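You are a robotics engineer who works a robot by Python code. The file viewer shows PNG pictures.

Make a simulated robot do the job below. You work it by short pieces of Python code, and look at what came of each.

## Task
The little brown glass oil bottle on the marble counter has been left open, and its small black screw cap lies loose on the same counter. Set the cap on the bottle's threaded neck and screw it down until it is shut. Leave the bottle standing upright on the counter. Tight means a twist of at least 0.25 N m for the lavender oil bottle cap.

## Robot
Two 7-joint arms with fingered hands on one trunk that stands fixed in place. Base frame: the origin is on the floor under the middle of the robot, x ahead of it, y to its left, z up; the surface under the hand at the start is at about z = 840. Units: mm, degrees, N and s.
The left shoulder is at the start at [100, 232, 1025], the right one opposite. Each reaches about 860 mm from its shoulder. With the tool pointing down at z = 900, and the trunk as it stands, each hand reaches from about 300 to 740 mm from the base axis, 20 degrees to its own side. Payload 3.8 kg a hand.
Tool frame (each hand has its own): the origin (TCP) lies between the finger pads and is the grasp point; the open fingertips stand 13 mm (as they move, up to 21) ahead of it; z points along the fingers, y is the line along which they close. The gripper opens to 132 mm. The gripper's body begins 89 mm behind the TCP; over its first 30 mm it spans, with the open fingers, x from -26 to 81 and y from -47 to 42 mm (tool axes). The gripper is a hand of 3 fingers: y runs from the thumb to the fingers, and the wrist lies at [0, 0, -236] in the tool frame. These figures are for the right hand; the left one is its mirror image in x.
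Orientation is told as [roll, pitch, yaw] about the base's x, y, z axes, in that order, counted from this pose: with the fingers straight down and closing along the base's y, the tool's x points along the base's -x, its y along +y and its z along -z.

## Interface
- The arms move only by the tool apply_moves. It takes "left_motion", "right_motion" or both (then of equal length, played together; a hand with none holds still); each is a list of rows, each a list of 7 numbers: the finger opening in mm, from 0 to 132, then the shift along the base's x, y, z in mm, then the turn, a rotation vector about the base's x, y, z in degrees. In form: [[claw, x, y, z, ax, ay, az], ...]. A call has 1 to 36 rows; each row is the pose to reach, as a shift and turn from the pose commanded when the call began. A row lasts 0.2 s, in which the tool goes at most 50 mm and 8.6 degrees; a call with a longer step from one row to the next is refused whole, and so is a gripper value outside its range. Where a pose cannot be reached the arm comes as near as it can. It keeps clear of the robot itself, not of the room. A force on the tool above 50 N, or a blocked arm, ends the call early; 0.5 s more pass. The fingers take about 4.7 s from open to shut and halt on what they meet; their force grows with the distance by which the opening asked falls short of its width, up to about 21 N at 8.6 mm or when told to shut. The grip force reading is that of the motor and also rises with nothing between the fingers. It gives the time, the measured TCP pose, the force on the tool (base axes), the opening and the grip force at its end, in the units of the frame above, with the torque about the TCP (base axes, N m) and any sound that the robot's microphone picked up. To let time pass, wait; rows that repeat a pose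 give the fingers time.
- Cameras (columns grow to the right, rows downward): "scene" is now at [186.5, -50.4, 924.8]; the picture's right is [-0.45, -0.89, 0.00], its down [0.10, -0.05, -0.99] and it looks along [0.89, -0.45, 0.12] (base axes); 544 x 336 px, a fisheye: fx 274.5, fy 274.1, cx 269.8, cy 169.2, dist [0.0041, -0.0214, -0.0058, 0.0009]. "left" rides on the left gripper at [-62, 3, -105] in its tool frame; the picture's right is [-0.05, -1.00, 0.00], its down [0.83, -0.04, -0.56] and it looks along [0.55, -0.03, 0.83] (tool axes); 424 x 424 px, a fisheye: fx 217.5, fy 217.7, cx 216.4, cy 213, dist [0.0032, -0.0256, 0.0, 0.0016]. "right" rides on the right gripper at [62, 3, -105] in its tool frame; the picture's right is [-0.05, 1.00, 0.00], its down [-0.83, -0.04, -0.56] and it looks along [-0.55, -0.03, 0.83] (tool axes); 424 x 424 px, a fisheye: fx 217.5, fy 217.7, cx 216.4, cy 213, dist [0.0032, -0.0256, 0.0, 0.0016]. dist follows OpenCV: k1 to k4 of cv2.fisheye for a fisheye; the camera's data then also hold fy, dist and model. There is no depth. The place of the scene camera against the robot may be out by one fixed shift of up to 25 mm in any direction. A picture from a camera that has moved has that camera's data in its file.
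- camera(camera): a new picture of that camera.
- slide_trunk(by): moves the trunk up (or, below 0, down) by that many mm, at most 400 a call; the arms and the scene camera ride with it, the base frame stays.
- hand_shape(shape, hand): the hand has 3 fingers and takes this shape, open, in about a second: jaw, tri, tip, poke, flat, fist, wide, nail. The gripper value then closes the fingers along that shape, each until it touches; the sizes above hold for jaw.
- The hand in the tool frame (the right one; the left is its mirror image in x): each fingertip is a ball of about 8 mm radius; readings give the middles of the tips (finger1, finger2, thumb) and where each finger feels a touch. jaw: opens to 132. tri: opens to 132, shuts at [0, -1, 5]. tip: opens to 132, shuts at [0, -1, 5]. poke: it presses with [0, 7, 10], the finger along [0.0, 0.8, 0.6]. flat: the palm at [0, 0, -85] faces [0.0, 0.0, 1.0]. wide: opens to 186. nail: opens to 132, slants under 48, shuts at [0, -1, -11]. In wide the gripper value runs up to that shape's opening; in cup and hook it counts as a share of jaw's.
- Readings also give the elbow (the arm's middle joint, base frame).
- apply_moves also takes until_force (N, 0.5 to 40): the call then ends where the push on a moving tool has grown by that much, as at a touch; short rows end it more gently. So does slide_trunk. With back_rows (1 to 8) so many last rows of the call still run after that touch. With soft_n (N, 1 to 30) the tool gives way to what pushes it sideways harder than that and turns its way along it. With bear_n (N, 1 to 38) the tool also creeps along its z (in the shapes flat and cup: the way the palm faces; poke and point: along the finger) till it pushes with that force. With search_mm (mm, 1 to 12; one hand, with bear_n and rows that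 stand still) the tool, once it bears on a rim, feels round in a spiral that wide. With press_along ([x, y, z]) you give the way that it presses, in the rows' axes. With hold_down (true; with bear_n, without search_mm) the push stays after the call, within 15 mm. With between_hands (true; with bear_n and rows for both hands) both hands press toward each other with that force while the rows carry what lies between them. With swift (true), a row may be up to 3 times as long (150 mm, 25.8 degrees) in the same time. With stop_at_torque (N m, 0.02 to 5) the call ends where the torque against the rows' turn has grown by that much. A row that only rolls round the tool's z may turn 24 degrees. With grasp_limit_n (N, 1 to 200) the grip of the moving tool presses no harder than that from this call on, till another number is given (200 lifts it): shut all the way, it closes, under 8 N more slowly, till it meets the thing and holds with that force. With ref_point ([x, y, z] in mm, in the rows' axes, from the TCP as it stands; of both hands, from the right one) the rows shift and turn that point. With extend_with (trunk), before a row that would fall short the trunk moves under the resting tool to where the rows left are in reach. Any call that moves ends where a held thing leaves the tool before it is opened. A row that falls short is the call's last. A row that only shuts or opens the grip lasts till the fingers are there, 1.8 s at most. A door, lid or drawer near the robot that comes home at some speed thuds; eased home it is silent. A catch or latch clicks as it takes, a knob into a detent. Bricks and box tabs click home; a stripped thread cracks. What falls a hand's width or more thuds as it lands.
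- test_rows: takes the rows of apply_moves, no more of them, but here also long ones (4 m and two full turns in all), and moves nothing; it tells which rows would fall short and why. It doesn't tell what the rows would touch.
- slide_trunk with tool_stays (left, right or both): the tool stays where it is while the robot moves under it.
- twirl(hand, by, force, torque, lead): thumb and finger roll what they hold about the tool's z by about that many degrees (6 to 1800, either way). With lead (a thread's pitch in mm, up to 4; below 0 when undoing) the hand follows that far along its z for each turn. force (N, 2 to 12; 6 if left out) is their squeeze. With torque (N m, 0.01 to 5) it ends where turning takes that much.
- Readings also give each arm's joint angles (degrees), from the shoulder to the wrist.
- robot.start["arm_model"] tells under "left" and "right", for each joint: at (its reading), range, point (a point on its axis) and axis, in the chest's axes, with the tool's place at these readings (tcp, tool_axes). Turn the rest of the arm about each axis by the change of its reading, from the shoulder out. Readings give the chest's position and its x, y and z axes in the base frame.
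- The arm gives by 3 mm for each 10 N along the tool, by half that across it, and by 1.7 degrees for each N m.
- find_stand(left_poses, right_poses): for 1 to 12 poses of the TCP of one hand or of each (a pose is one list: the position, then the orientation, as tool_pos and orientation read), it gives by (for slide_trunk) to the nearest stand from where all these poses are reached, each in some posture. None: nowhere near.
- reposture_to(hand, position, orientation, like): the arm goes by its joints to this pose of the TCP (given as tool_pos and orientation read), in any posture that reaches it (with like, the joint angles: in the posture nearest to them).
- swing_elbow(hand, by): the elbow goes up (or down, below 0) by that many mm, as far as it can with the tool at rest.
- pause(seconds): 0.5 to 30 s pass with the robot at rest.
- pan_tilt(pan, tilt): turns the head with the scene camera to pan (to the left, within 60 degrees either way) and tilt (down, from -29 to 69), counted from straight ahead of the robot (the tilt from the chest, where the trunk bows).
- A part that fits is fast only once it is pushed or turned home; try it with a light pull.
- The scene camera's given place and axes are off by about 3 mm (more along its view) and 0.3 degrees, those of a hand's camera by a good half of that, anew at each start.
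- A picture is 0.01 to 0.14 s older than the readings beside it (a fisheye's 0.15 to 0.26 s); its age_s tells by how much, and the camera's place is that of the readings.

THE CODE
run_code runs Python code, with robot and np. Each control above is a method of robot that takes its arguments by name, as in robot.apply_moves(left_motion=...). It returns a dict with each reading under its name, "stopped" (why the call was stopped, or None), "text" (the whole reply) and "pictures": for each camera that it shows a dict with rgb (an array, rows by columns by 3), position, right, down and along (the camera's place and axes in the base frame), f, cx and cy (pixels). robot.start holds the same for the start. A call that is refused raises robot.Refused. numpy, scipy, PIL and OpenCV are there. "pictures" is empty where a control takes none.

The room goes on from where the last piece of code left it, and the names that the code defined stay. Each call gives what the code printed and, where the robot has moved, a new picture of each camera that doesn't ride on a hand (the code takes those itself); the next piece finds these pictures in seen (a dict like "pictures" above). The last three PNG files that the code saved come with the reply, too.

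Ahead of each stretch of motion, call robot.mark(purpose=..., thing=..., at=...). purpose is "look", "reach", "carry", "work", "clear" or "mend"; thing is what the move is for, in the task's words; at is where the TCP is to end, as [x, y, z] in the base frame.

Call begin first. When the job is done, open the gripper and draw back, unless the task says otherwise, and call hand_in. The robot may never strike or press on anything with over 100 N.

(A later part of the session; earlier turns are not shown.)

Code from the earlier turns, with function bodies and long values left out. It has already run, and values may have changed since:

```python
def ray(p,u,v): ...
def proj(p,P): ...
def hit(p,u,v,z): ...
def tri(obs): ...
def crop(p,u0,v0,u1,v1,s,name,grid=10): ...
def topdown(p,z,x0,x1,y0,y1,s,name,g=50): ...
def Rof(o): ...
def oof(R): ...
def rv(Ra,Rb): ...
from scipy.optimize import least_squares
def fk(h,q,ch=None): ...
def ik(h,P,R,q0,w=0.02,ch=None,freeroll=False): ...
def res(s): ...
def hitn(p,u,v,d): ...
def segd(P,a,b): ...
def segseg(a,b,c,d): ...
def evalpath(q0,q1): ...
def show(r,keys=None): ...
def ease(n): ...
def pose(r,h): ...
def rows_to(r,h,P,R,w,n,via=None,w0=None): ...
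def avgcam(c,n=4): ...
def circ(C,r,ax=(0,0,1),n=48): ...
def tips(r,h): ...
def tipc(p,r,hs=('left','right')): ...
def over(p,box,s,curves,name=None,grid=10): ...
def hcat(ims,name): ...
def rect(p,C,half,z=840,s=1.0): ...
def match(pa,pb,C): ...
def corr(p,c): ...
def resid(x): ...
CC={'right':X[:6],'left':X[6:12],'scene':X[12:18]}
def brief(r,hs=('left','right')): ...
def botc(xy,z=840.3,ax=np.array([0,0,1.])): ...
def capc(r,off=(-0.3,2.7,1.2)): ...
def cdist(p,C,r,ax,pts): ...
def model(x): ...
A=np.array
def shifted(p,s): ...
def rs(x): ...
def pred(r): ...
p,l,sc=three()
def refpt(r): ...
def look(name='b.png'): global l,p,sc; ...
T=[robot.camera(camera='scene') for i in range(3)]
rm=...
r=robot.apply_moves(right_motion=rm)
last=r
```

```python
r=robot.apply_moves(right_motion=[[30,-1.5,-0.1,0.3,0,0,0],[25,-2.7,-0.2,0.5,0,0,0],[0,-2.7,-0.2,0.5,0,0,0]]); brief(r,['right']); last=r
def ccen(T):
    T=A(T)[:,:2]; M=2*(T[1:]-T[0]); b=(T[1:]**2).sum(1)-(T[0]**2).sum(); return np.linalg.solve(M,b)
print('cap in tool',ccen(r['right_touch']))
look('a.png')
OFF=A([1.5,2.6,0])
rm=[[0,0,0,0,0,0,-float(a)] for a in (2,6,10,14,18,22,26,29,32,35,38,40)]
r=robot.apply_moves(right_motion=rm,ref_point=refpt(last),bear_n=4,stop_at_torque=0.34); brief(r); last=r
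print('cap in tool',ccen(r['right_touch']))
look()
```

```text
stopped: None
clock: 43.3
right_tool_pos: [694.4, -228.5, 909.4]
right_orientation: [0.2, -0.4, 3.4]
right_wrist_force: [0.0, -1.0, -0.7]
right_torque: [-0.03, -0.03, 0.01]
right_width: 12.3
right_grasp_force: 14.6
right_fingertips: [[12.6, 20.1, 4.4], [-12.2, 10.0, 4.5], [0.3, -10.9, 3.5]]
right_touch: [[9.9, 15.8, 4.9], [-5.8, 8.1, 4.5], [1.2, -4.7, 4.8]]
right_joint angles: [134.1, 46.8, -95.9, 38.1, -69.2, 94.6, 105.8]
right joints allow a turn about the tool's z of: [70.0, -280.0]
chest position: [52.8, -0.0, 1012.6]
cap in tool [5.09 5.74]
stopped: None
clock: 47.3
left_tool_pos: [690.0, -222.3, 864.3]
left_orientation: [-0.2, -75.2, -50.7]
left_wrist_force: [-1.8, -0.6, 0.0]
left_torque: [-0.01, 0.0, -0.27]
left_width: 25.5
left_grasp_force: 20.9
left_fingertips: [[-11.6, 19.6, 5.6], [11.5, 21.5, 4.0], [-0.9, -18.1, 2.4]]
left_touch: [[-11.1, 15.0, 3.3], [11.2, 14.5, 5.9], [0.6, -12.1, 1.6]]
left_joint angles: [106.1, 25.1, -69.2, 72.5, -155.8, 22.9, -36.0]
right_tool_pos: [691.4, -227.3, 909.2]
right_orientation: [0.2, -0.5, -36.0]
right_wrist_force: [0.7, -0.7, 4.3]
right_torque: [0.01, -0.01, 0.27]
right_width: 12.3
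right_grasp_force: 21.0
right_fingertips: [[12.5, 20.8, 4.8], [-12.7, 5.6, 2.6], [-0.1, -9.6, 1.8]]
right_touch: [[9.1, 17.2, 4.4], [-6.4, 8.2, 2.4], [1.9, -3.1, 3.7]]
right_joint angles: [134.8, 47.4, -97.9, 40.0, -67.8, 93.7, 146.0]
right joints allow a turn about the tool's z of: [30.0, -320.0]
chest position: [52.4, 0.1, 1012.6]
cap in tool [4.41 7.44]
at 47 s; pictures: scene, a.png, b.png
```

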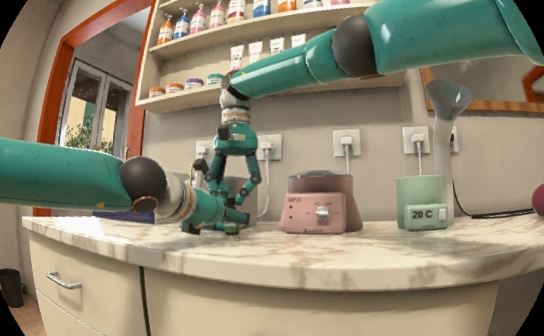

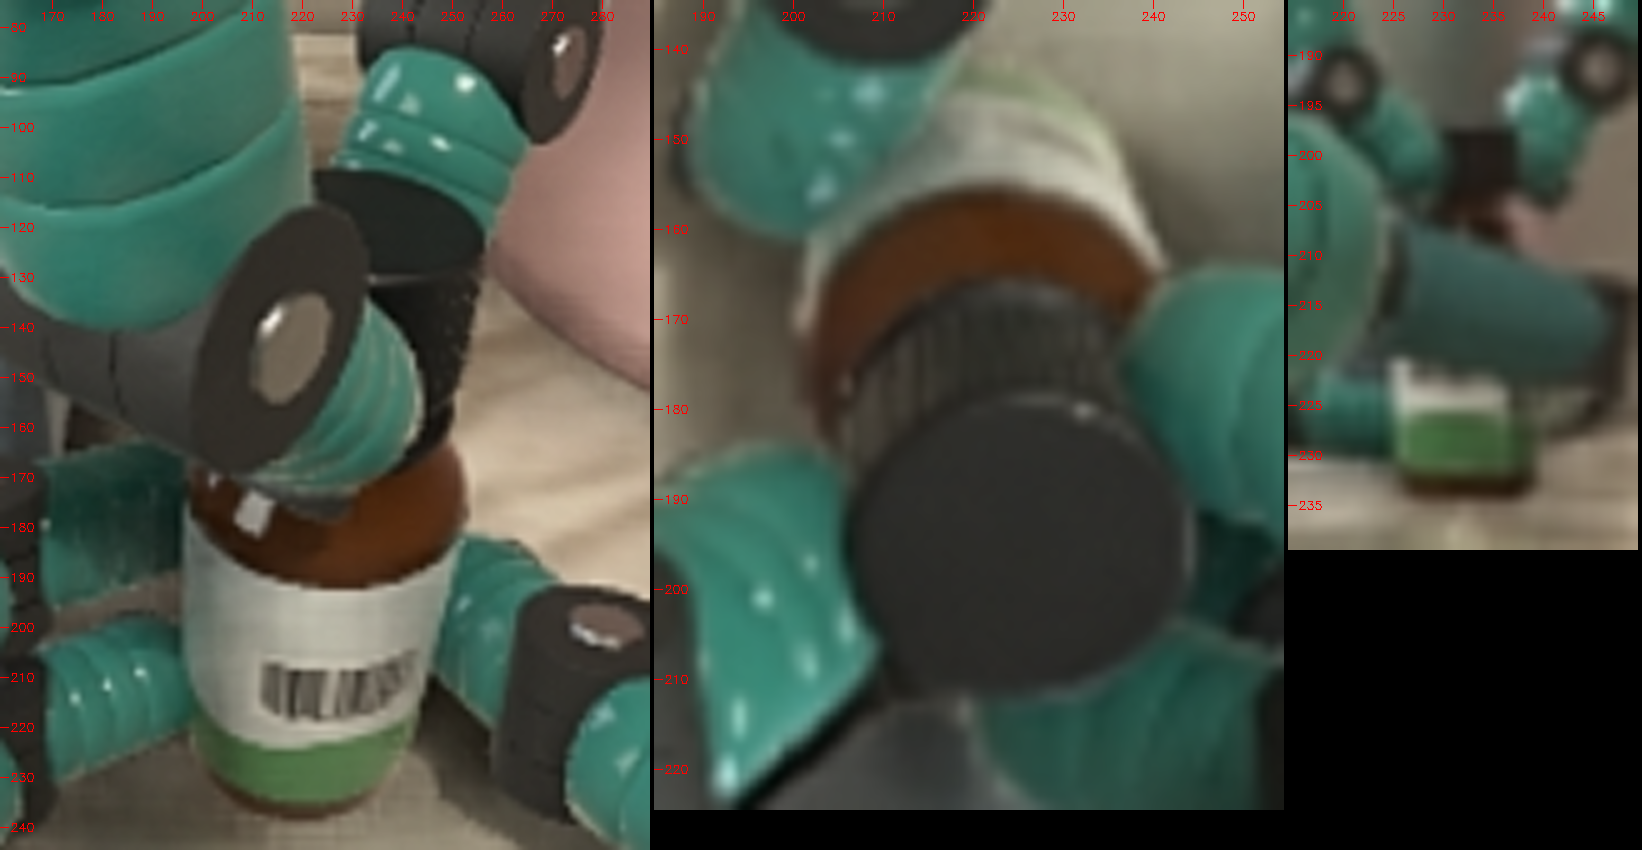

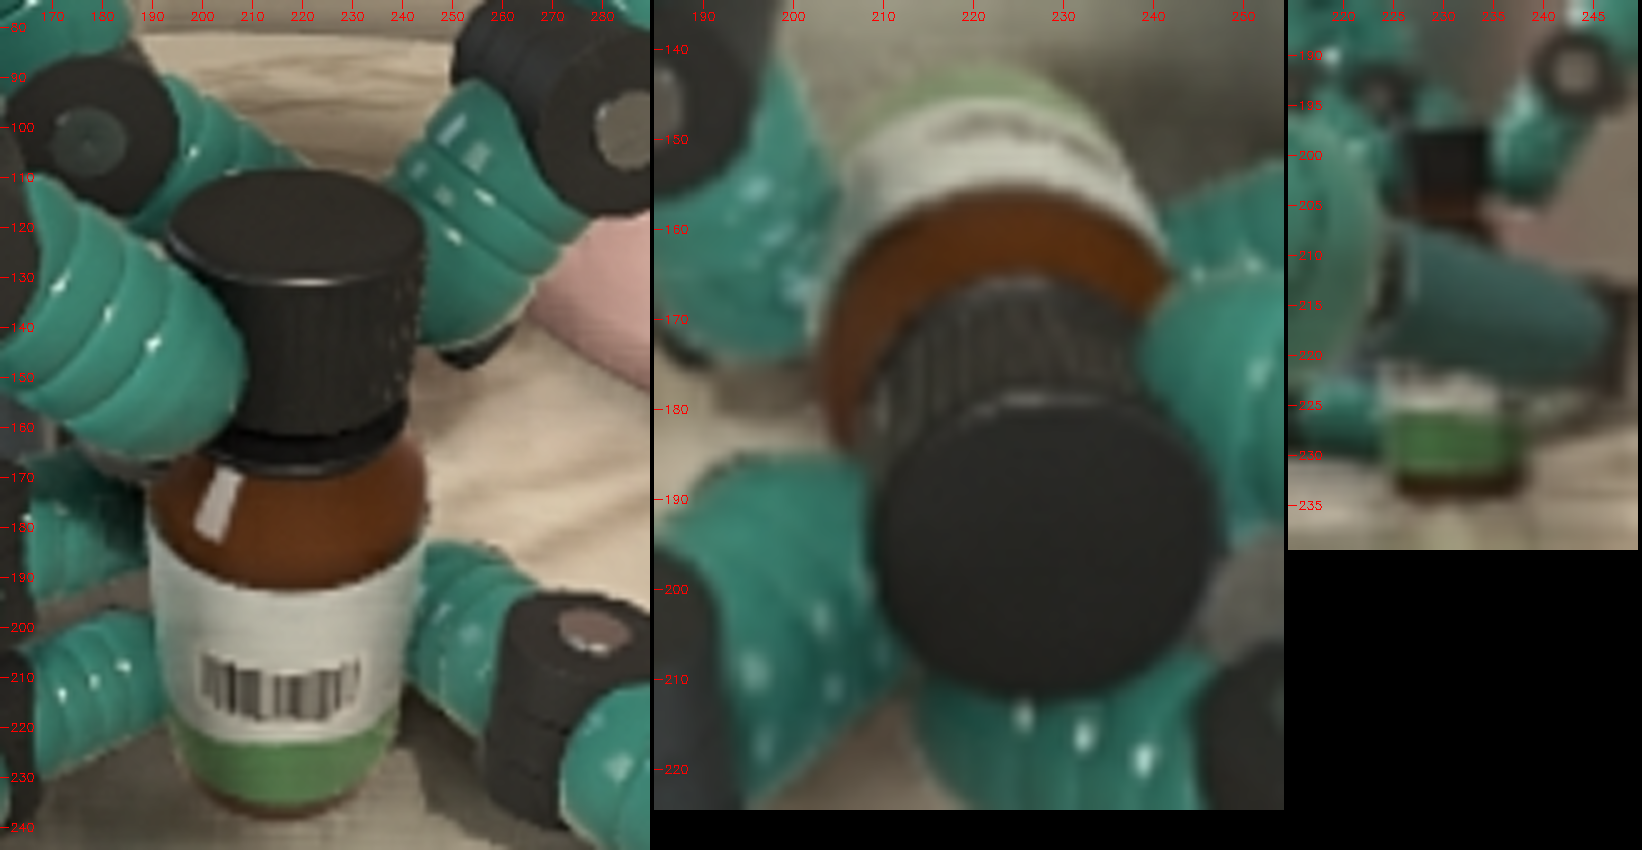

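```python
t2=(p,l,sc,last)
OFF=A([4.0,6.5,0])
rm=[[0,0,0,0,0,0,-float(a)] for a in (2,4.5,7,9.5,12,14.5,17,19.5,22)]
r=robot.apply_moves(right_motion=rm,ref_point=refpt(last),stop_at_torque=0.08); brief(r); last=r
print('cap in tool',ccen(r['right_touch']) if all(t is not None for t in r['right_touch']) else r['right_touch'])
look()
```

```text
stopped: None
clock: 49.4
left_tool_pos: [690.1, -222.2, 864.4]
left_orientation: [-0.1, -75.2, -50.7]
left_wrist_force: [-1.3, 0.9, 1.1]
left_torque: [-0.02, -0.04, -0.28]
left_width: 24.8
left_grasp_force: 21.5
left_fingertips: [[-11.7, 19.4, 4.4], [11.5, 21.5, 4.0], [-0.9, -18.1, 2.4]]
left_touch: [[-11.0, 14.1, 3.0], [11.4, 15.7, 5.0], [-0.8, -11.7, 2.2]]
left_joint angles: [106.1, 25.2, -69.2, 72.5, -155.8, 22.9, -36.0]
right_tool_pos: [688.3, -227.3, 907.8]
right_orientation: [0.5, -0.5, -57.8]
right_wrist_force: [0.9, -0.8, 2.7]
right_torque: [0.0, -0.01, 0.28]
right_width: 12.4
right_grasp_force: 21.0
right_fingertips: [[12.5, 20.8, 4.8], [-12.2, 6.5, 3.8], [-0.1, -9.6, 1.8]]
right_touch: [[9.7, 17.8, 4.6], [-5.4, 5.8, 3.9], [1.6, -3.7, 2.5]]
right_joint angles: [135.4, 48.7, -99.1, 42.9, -67.0, 92.5, 169.3]
right joints allow a turn about the tool's z of: [0.0, -340.0]
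chest position: [52.5, 0.1, 1012.6]
cap in tool [6.04 6.9 ]
at 49 s; pictures: scene, b.png
```

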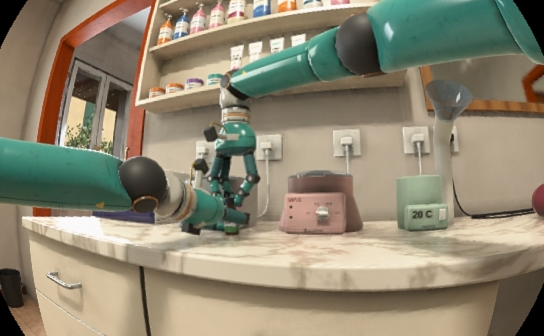

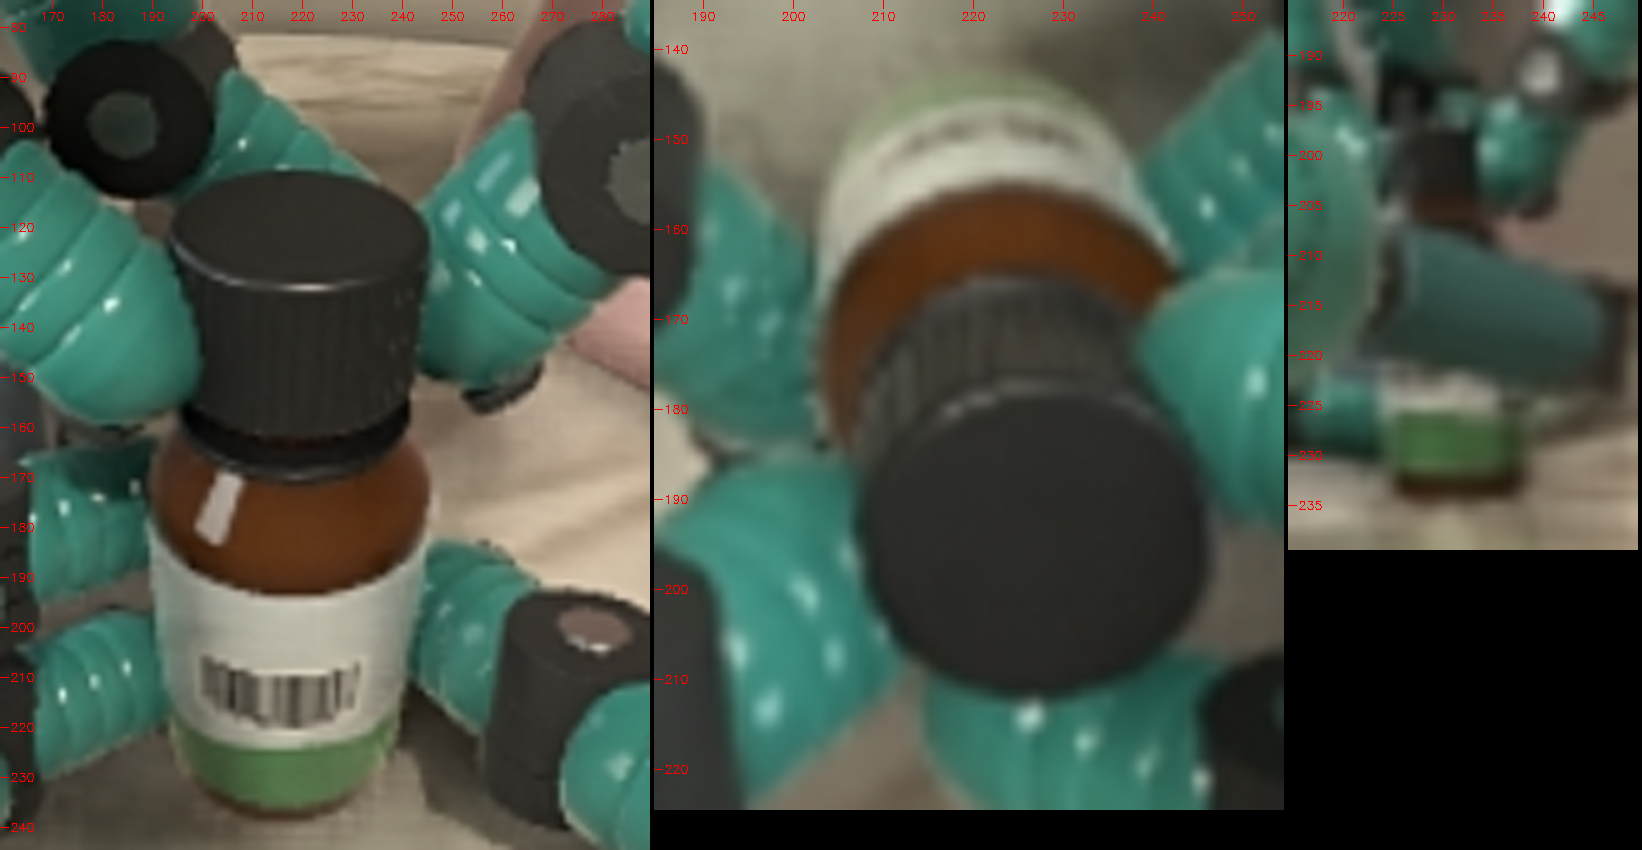

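```python
t3=(corr(avgcam('right',8),CC['right']),corr(avgcam('left',8),CC['left']),sc,last)
def enh(p,box,s,lo=15,hi=80):
    im=crop(p,*box,s,None,0).astype(float); return np.clip((im-lo)/(hi-lo)*255,0,255).astype(np.uint8)
hcat([enh(t[1],(188,103,252,175),11) for t in(t2,t3)],'a.png')
hcat([enh(t[0],(202,160,252,217),14,25,95) for t in(t2,t3)],'b.png')
```

```text
at 49 s; pictures: a.png, b.png
```

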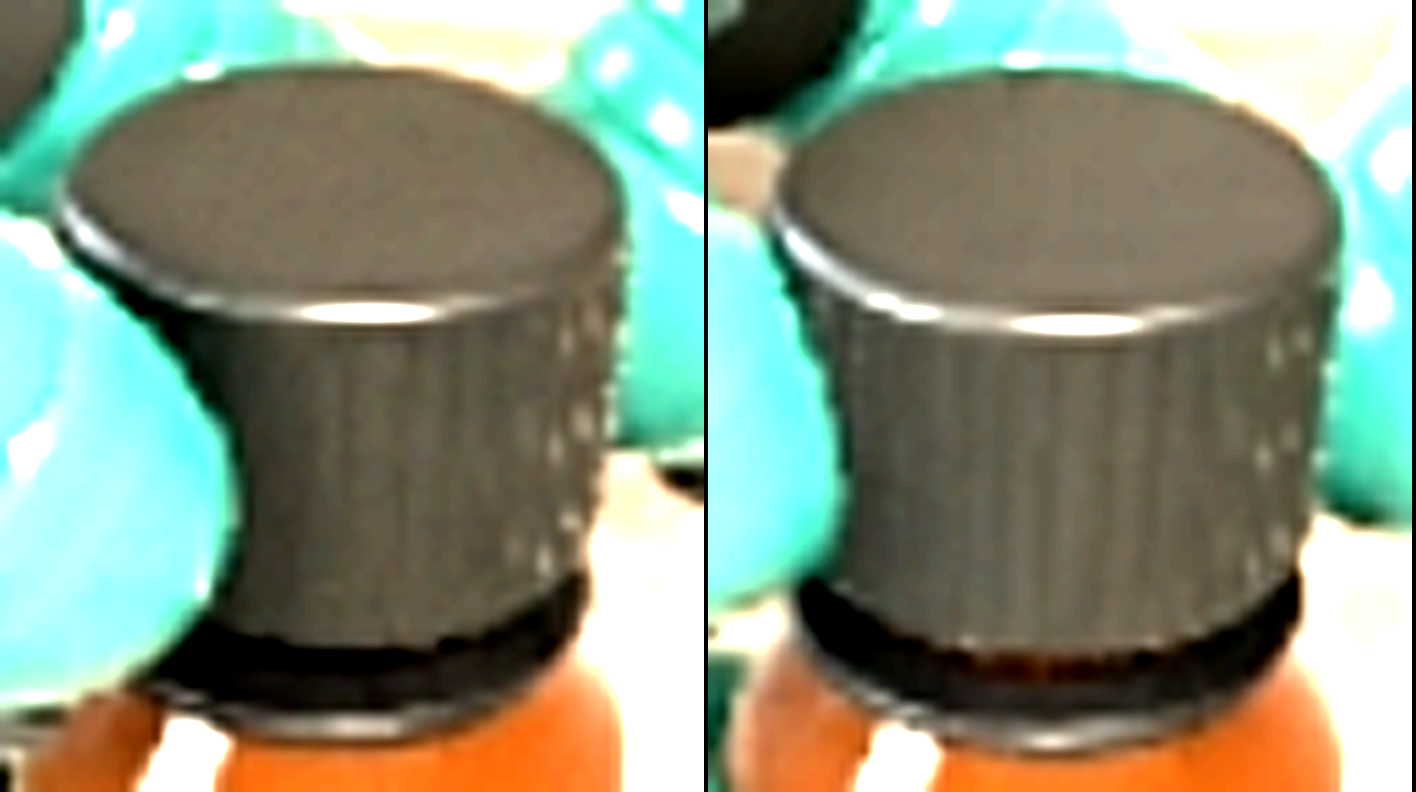

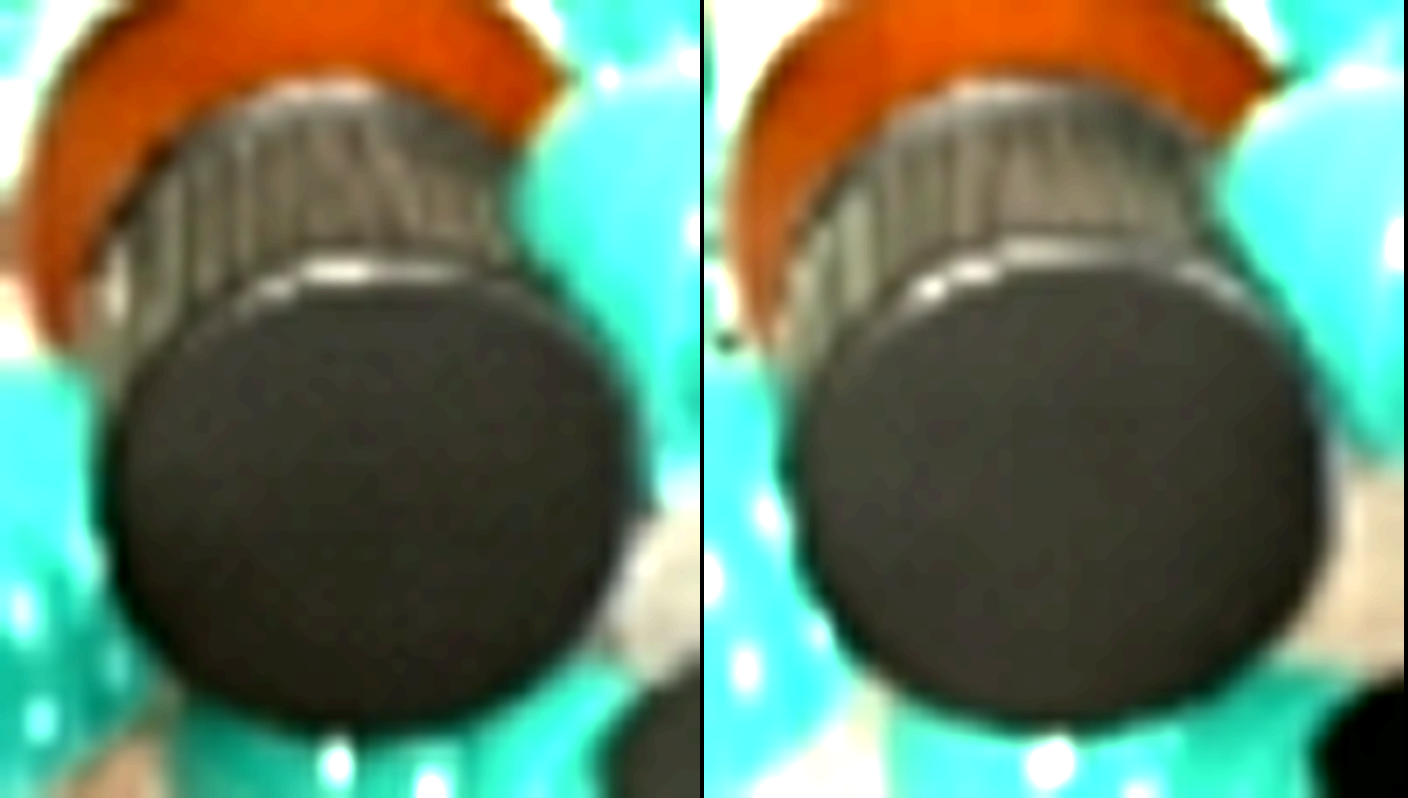

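```python
from scipy.ndimage import map_coordinates
def samp(p,uv): return map_coordinates(p['rgb'].astype(float).mean(2),[uv[...,1],uv[...,0]],order=3)
def edge(p,a,b,n=81):
    a=A(a,float);b=A(b,float); uv=a+(b-a)*np.linspace(0,1,n)[:,None]; nn=A([-(b-a)[1],(b-a)[0]])/np.linalg.norm(b-a)
    g=np.mean([samp(p,uv+nn*k) for k in(-2,-1,0,1,2)],0); d=np.abs(np.gradient(g)); i=d.argmax(); w=np.where(np.abs(np.arange(n)-i)<12,d**2,0)
    return (uv*w[:,None]).sum(0)/w.sum()
def peak(p,u,v0,v1):
    vs=np.arange(v0,v1,.05); g=np.mean([samp(p,np.c_[np.full_like(vs,u+k),vs]) for k in range(-3,4)],0); return vs[g.argmax()]
for nm,t in(('t2',t2),('t3',t3)):
    q=t[1]
    print(nm,'right edge',edge(q,(240,122),(250,122)),edge(q,(238,152),(247,152)),'top',edge(q,(224,104),(224,113)),'label top',edge(q,(219,188),(219,198)),'rim glint',peak(q,221,128,136),'collar glint',peak(q,219,166,172.5))
    rows=[]
    for v in range(137,157):
        us=np.arange(208,238,.25)-(v-145)*0.05; g=samp(q,np.c_[us,np.full_like(us,v)]); rows.append(g)
    g=np.mean(rows,0); from scipy.ndimage import gaussian_filter1d as gf
    h=gf(g,2)-gf(g,12); us=np.arange(208,238,.25)
    print('  minima',[us[i] for i in range(1,len(h)-1) if h[i]<h[i-1] and h[i]<h[i+1] and h[i]<0]); print('  maxima',[float(us[i]) for i in range(1,len(h)-1) if h[i]>h[i-1] and h[i]>h[i+1] and h[i]>0])
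    q=t[0]
    print('  R edges',edge(q,(204,195),(213,195)),edge(q,(243,197),(251,197)),edge(q,(221,207),(221,216)))
    us=np.arange(209,236,.25); g=np.mean([samp(q,np.c_[us,v+((us-226)/17)**2*9]) for v in np.arange(170,176,.5)],0); h=gf(g,1.5)-gf(g,10)
    print('  R minima',[float(us[i]) for i in range(1,len(h)-1) if h[i]<h[i-1] and h[i]<h[i+1] and h[i]<0])
```

```text
t2 right edge [244.64 122.  ] [241.38 152.  ] top [224.   108.51] label top [219.   192.89] rim glint 130.95000000000067 collar glint 168.6000000000006
  minima [np.float64(210.25), np.float64(219.0), np.float64(224.0), np.float64(228.25), np.float64(232.75), np.float64(236.25)]
  maxima [217.25, 221.25, 226.0, 229.75, 235.0]
  R edges [207.83 195.  ] [248.21 197.  ] [221.   212.07]
  R minima [211.75, 215.25, 217.75, 220.5, 223.25, 226.75, 232.0, 235.0]
t3 right edge [245.44 122.  ] [241.72 152.  ] top [224.   108.66] label top [219.   193.76] rim glint 132.0000000000009 collar glint 169.80000000000086
  minima [np.float64(210.75), np.float64(214.25), np.float64(218.5), np.float64(223.5), np.float64(228.0), np.float64(232.5), np.float64(236.25)]
  maxima [212.5, 216.5, 220.5, 225.75, 230.0, 234.75]
  R edges [206.86 195.  ] [246.42 197.  ] [221.   211.98]
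  R minima [210.75, 214.25, 216.5, 218.75, 222.0, 226.0, 231.0, 233.25]
at 49 s; pictures: none, as the robot has not moved
```

```python
def prof(q,u0,u1,v0,v1,sl=0.05):
    us=np.arange(u0,u1,.05); vm=(v0+v1)/2
    return us,np.mean([samp(q,np.c_[us-(v-vm)*sl,np.full_like(us,v)]) for v in np.arange(v0,v1,.5)],0)
def shift(qa,qb,u0,u1,v0,v1,dv=0,hp=60,rng_=2.2):
    us,a=prof(qa,u0,u1,v0,v1); a=np.gradient(gf(a,10)); best=[]
    for s in np.arange(-rng_,rng_,.05):
        _,b=prof(qb,u0+s,u1+s+.01,v0+dv,v1+dv); b=np.gradient(gf(b,10))[:len(a)]
        best.append((np.corrcoef(a,b)[0,1],s))
    return np.round(max(best),2)
a,b=t2[1],t3[1]
print('barcode',shift(a,b,205,228,212,217,0.5))
print('bottle right edge',shift(a,b,238,250,172,180,0.8), 'left',shift(a,b,186,195,187,197,0.6),'low right',shift(a,b,233,243,220,226,0.3),'low left',shift(a,b,190,199,222,227,0.3))
print('ribs mid',shift(a,b,214,235,138,157,1.1),'ribs right',shift(a,b,232,240,138,154,0.8))
print('cap right',shift(a,b,239,247,150,156,0.7),shift(a,b,241,249,118,124,0.6),'cap left',shift(a,b,190,197,119,123,0.6))
a,b=t2[0],t3[0]
print('R ribs',shift(a,b,211,223,173,179,-0.7,rng_=1.8),shift(a,b,219,234,170,176,-0.7,rng_=1.8))
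print('R cap left',shift(a,b,205,211,180,184,-0.7),shift(a,b,205,211,192,198,-0.5),'right',shift(a,b,243,251,195,199,-0.5))
```

```text
barcode [ 0.97 -0.1 ]
bottle right edge [ 0.97 -0.15] left [0.95 0.45] low right [0.96 0.45] low left [ 1. -0.]
ribs mid [ 0.86 -0.5 ] ribs right [ 0.88 -0.  ]
cap right [0.96 0.5 ] [0.94 0.6 ] cap left [ 0.84 -2.2 ]
R ribs [ 0.84 -1.3 ] [ 0.57 -1.3 ]
R cap left [ 0.65 -0.55] [ 0.98 -0.9 ] right [ 0.93 -1.3 ]
at 49 s; pictures: none, as the robot has not moved
```

```python
robot.mark(purpose='work',thing='small black screw cap',at=[692,-224.5,909.5])
rm=[[0,0.2,0,0.6,0,0,6],[0,0.5,0,1,0,0,14],[32,0.5,0,1,0,0,14]]+[[32,float(.5+3.0*a),float(2.8*a),1.5,0,0,float(14+64*a)] for a in (.07,.19,.32,.45,.58,.71,.84,.94,1)]
r=robot.apply_moves(right_motion=rm); brief(r); last=r
look(); crop(p,160,135,285,235,9,'a.png',5)
```

```text
stopped: None
clock: 53.0
left_tool_pos: [691.3, -223.2, 864.5]
left_orientation: [-0.1, -75.0, -50.3]
left_wrist_force: [0.5, -0.4, 0.8]
left_torque: [0.04, 0.01, 0.0]
left_width: 24.7
left_grasp_force: 21.3
left_fingertips: [[-12.3, 17.3, 3.7], [12.6, 19.0, 3.5], [0.1, -20.5, 4.3]]
left_touch: [[-11.3, 12.4, 1.3], [11.7, 13.5, 2.6], [0.0, -14.3, 3.1]]
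left_joint angles: [106.0, 24.9, -68.9, 72.5, -156.3, 23.6, -35.8]
right_tool_pos: [693.6, -225.3, 908.6]
right_orientation: [0.1, -0.3, 19.6]
right_wrist_force: [-0.4, -0.8, -0.6]
right_torque: [0.02, -0.03, 0.03]
right_width: 32.6
right_grasp_force: 0.0
right_fingertips: [[11.2, 24.2, 4.9], [-12.4, 24.2, 5.1], [-1.0, -25.1, 3.9]]
right_joint angles: [133.1, 46.9, -92.9, 38.8, -71.5, 95.4, 90.7]
right joints allow a turn about the tool's z of: [80.0, -260.0]
chest position: [52.8, 0.1, 1012.6]
at 53 s; pictures: scene, b.png, a.png
```

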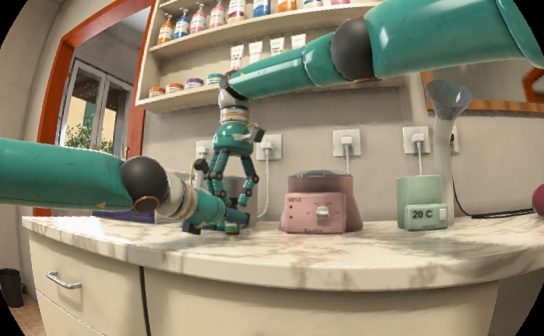

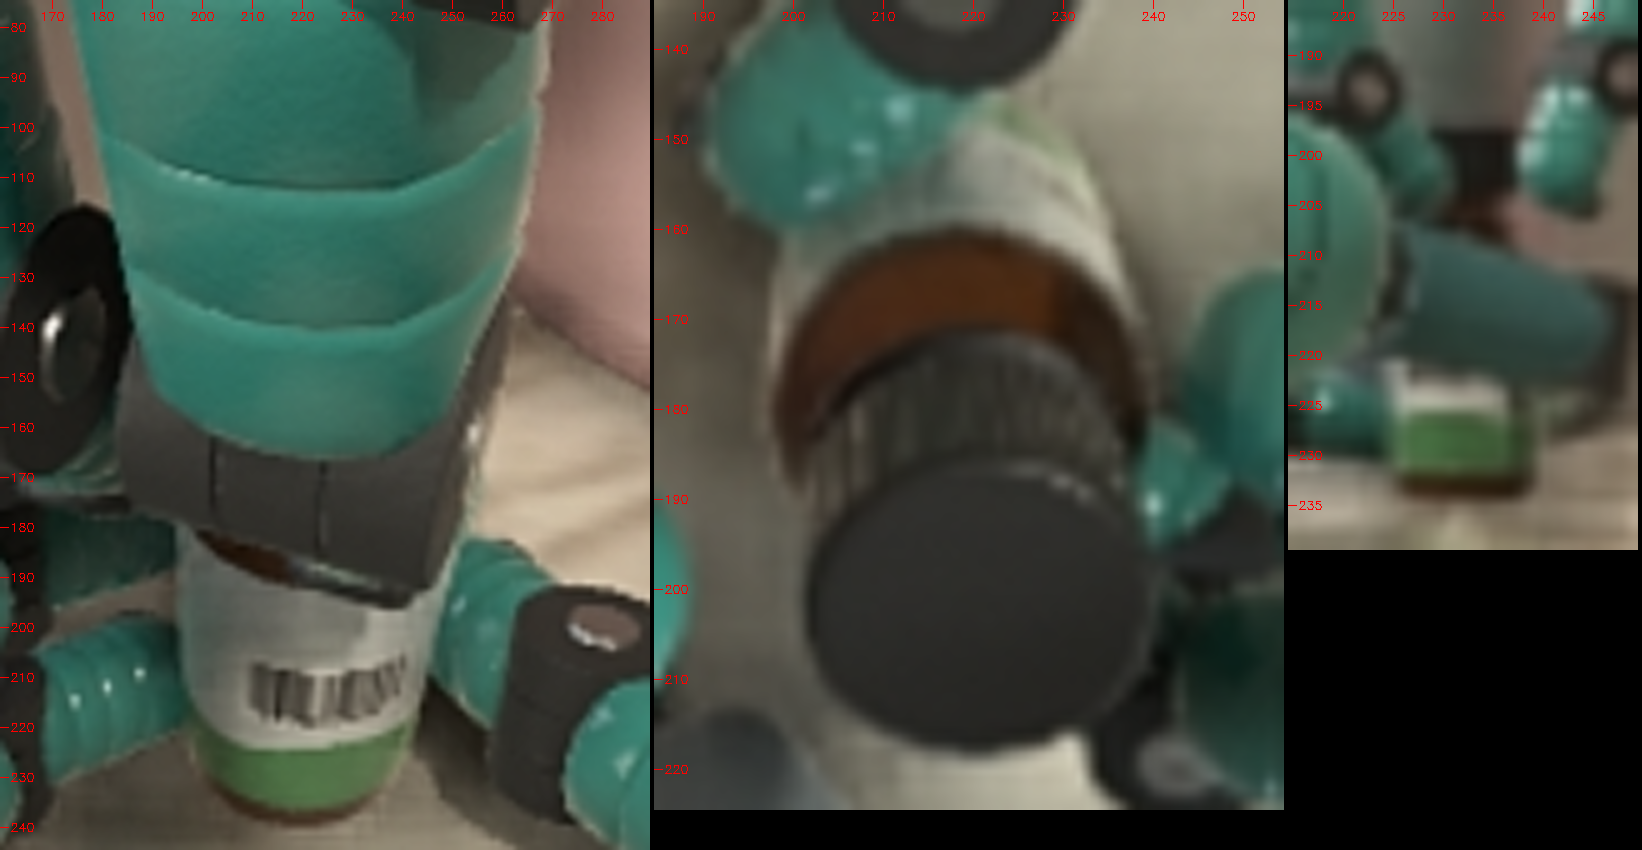

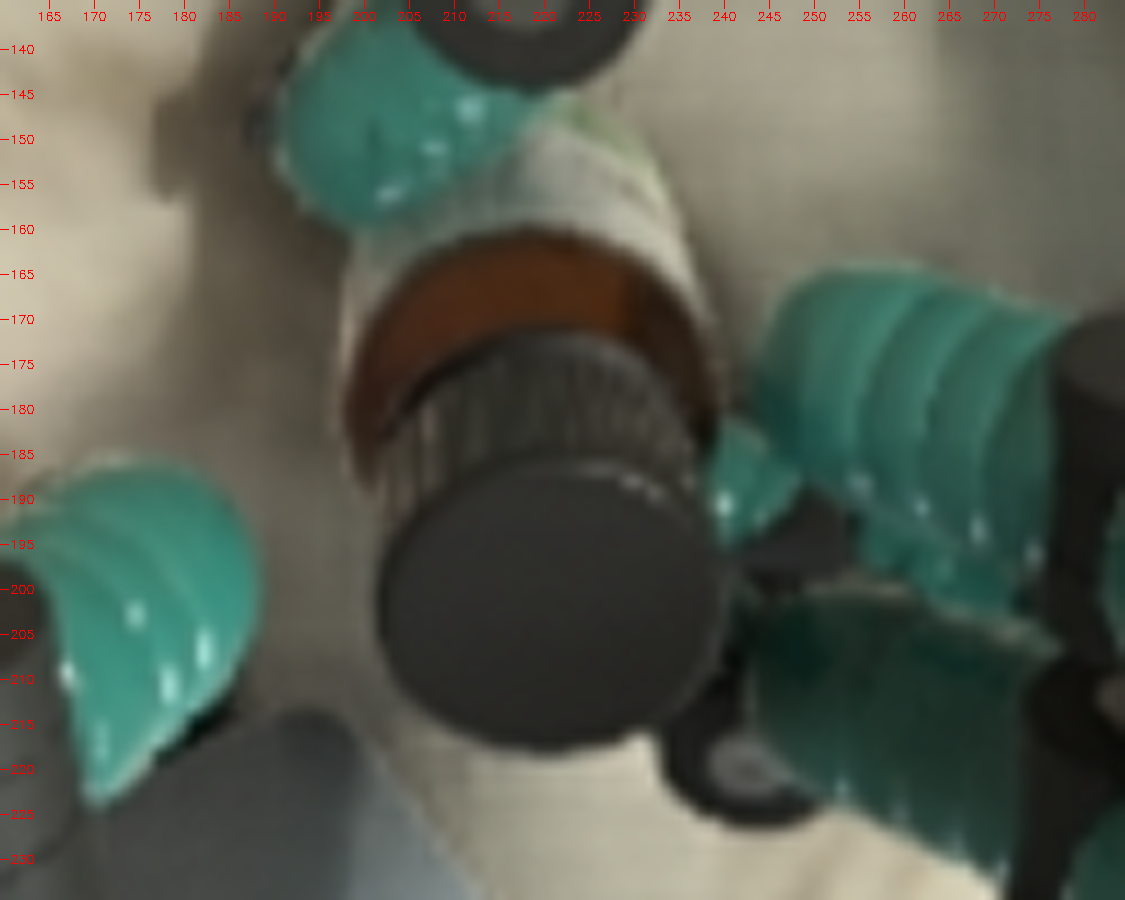

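```python
r=robot.apply_moves(right_motion=[[27,0.9,0.35,0.5,0,0,0],[0,0.9,0.35,0.5,0,0,0]]); brief(r,['right']); last=r
print('cap in tool',ccen(r['right_touch']))
look('a.png')
OFF=A([2.0,3.0,0])
ang=(2,6,10,14,18,22,26,30,33,36,39,42,45,48,50)
rm=[[0,2.3*min(a/36,1),-0.8*min(a/36,1),0,0,0,-float(a)] for a in ang]
r=robot.apply_moves(right_motion=rm,ref_point=refpt(last),bear_n=3,stop_at_torque=0.35); brief(r); last=r
print('cap in tool',ccen(r['right_touch']))
look(); t4=(p,l,sc,last)
```

```text
stopped: None
clock: 54.9
right_tool_pos: [694.5, -224.2, 908.7]
right_orientation: [0.2, -0.3, 19.5]
right_wrist_force: [0.7, 0.8, -0.2]
right_torque: [-0.02, -0.02, 0.01]
right_width: 12.3
right_grasp_force: 15.6
right_fingertips: [[11.7, 17.1, 5.1], [-12.1, 9.0, 4.3], [-0.1, -13.7, 4.6]]
right_touch: [[8.2, 12.0, 5.2], [-5.7, 8.3, 4.6], [1.3, -7.5, 4.0]]
right_joint angles: [133.1, 46.4, -92.9, 37.9, -71.5, 95.5, 90.4]
right joints allow a turn about the tool's z of: [80.0, -260.0]
chest position: [52.9, -0.0, 1012.6]
cap in tool [3.21 2.8 ]
stopped: None
clock: 60.3
left_tool_pos: [691.0, -223.8, 864.9]
left_orientation: [0.2, -75.0, -50.9]
left_wrist_force: [0.5, -2.9, 0.3]
left_torque: [0.07, -0.05, -0.25]
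left_width: 24.1
left_grasp_force: 21.0
left_fingertips: [[-12.1, 18.5, 4.9], [11.7, 20.3, 5.1], [-0.8, -16.5, 1.7]]
left_touch: [[-11.1, 13.4, 2.8], [11.8, 15.0, 3.6], [-0.5, -11.3, 2.4]]
left_joint angles: [106.2, 24.9, -69.3, 72.2, -155.6, 22.9, -36.1]
right_tool_pos: [693.9, -225.3, 907.0]
right_orientation: [0.4, 0.1, -29.9]
right_wrist_force: [-0.3, 3.1, 3.7]
right_torque: [0.08, -0.02, 0.25]
right_width: 11.5
right_grasp_force: 21.0
right_fingertips: [[11.7, 17.1, 5.1], [-12.0, 9.6, 4.9], [0.1, -12.2, 2.6]]
right_touch: [[9.2, 12.4, 5.1], [-7.0, 6.8, 4.2], [1.5, -6.7, 3.7]]
right_joint angles: [133.6, 46.8, -94.9, 38.7, -69.8, 94.6, 139.8]
right joints allow a turn about the tool's z of: [30.0, -310.0]
chest position: [52.6, -0.1, 1012.6]
cap in tool [3.12 3.75]
at 60 s; pictures: scene, a.png, b.png
```

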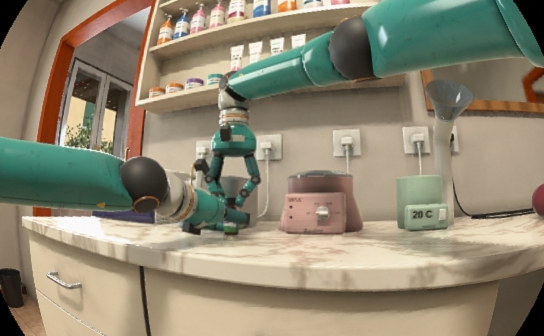

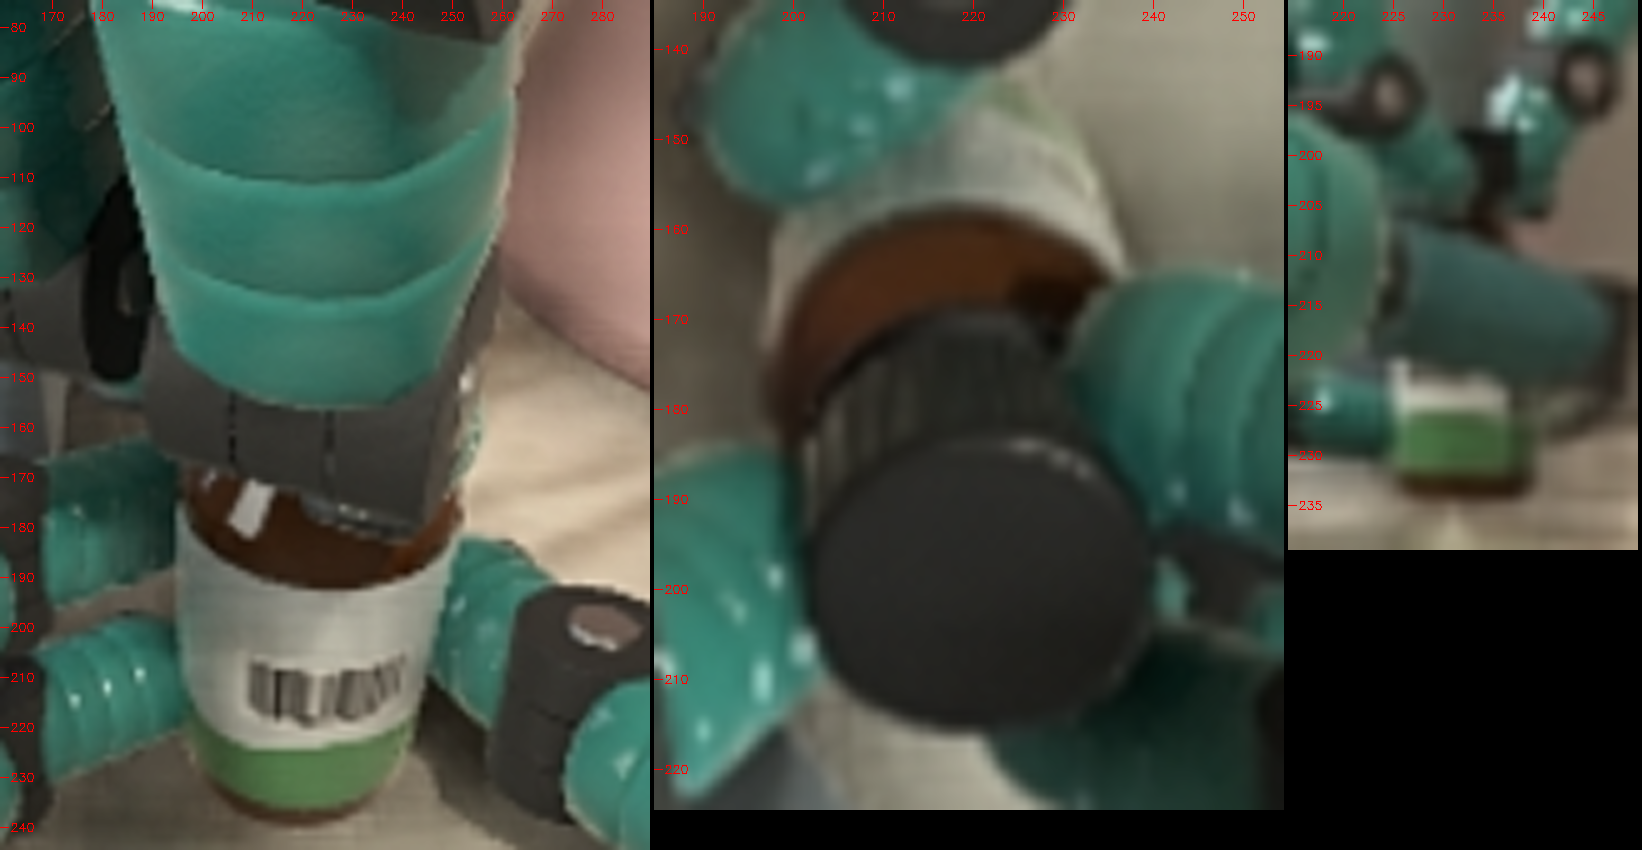

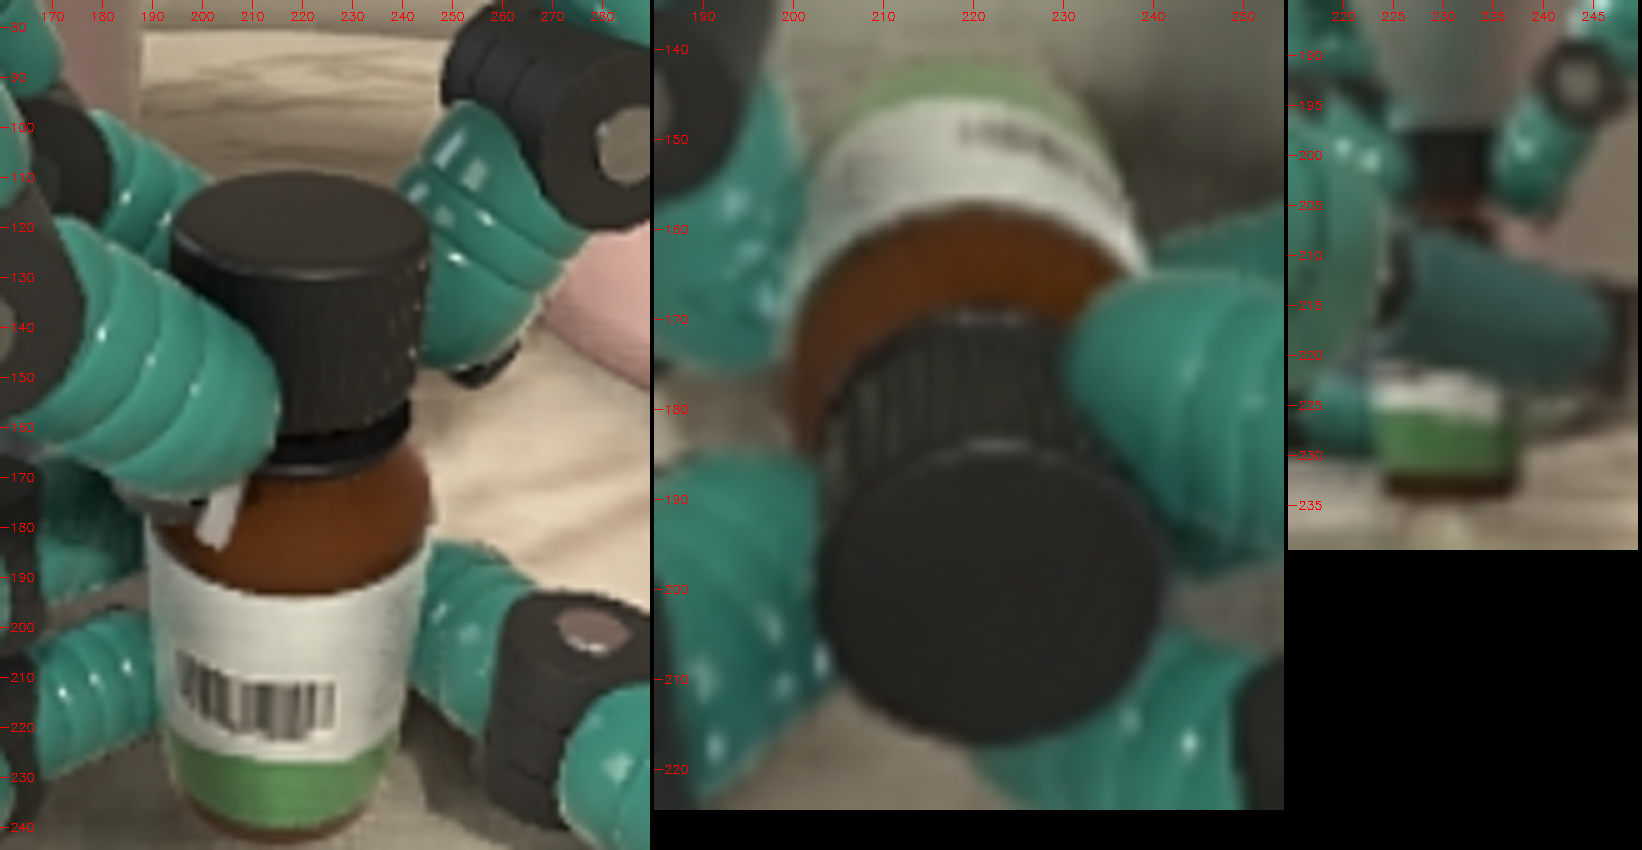

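```python
t4=(p,corr(avgcam('left',8),CC['left']),sc,last)
hcat([enh(t[1],(185,100,252,250),7,10,130) for t in(t2,t3,t4)],'a.png')
def vprof(q,v0,v1,off=0):
    vs=np.arange(v0,v1,.05); return vs,np.mean([samp(q,np.c_[220.5-(vs-130)*.04+off+k,vs]) for k in(-2,-1,0,1,2)],0)
def vedge(q,v0,v1,sg,off=0):
    vs,g=vprof(q,v0,v1,off); d=np.gradient(gf(g,12))*sg; return vs[d.argmax()]
D={}
for nm,t in(('t2',t2),('t3',t3),('t4',t4)):
    q=t[1]
    D[nm]=A([vedge(q,105,113,-1),peak(q,222,127,136),vedge(q,158,165,-1,2),peak(q,221,166,172.5),vedge(q,188,198,1),vedge(q,222.5 if nm!='t4' else 225,231,-1,8),vedge(q,232,242,-1)])
    print(nm,D[nm])
q=t4[1]; dh=A([.643,-.766,0]); Z=A([0,0,1.])
def pv(x,dz):
    ax=Z*np.cos(x[2])+dh*np.sin(x[2]); fr=-(dh*np.cos(x[2])-Z*np.sin(x[2])); b=A([694.3,-223.2,840])+dh*x[0]+Z*x[1]
    return proj(q,A([b+ax*h+fr*r for h,r in((72+dz,-10),(71.6+dz,10.4),(57.1+dz,10.7),(54.2,11),(42.4,14.2),(3.5,14.2))]))[:,1]
for nm in D:
    y=D[nm][[0,1,2,3,4,6]]
    s=least_squares(lambda x:pv(x[:3],x[3])-y,[0,0,0,0]); print(nm,s.x[:2],np.degrees(s.x[2]),'cap dz',s.x[3],s.fun)
```

```text
t2 [108.35 130.95 161.4  168.6  192.95 223.35 235.3 ]
t3 [108.55 132.   162.25 169.75 193.8  223.45 236.25]
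t4 [108.9  129.7  161.15 168.65 193.9  226.85 240.1 ]
t2 [2.37 0.3 ] -4.314651875866159 cap dz 1.3251909040887293 [-0.28  0.62 -0.45  0.24 -0.51  0.38]
t3 [1.68 0.51] -4.559842523197205 cap dz 1.3369816731300364 [-0.18  0.42 -0.32  0.12 -0.27  0.23]
t4 [-1.97  0.71] -1.240814752092823 cap dz 1.0777882859433519 [-0.17  0.33 -0.22  0.16 -0.31  0.21]
at 60 s; pictures: a.png
```

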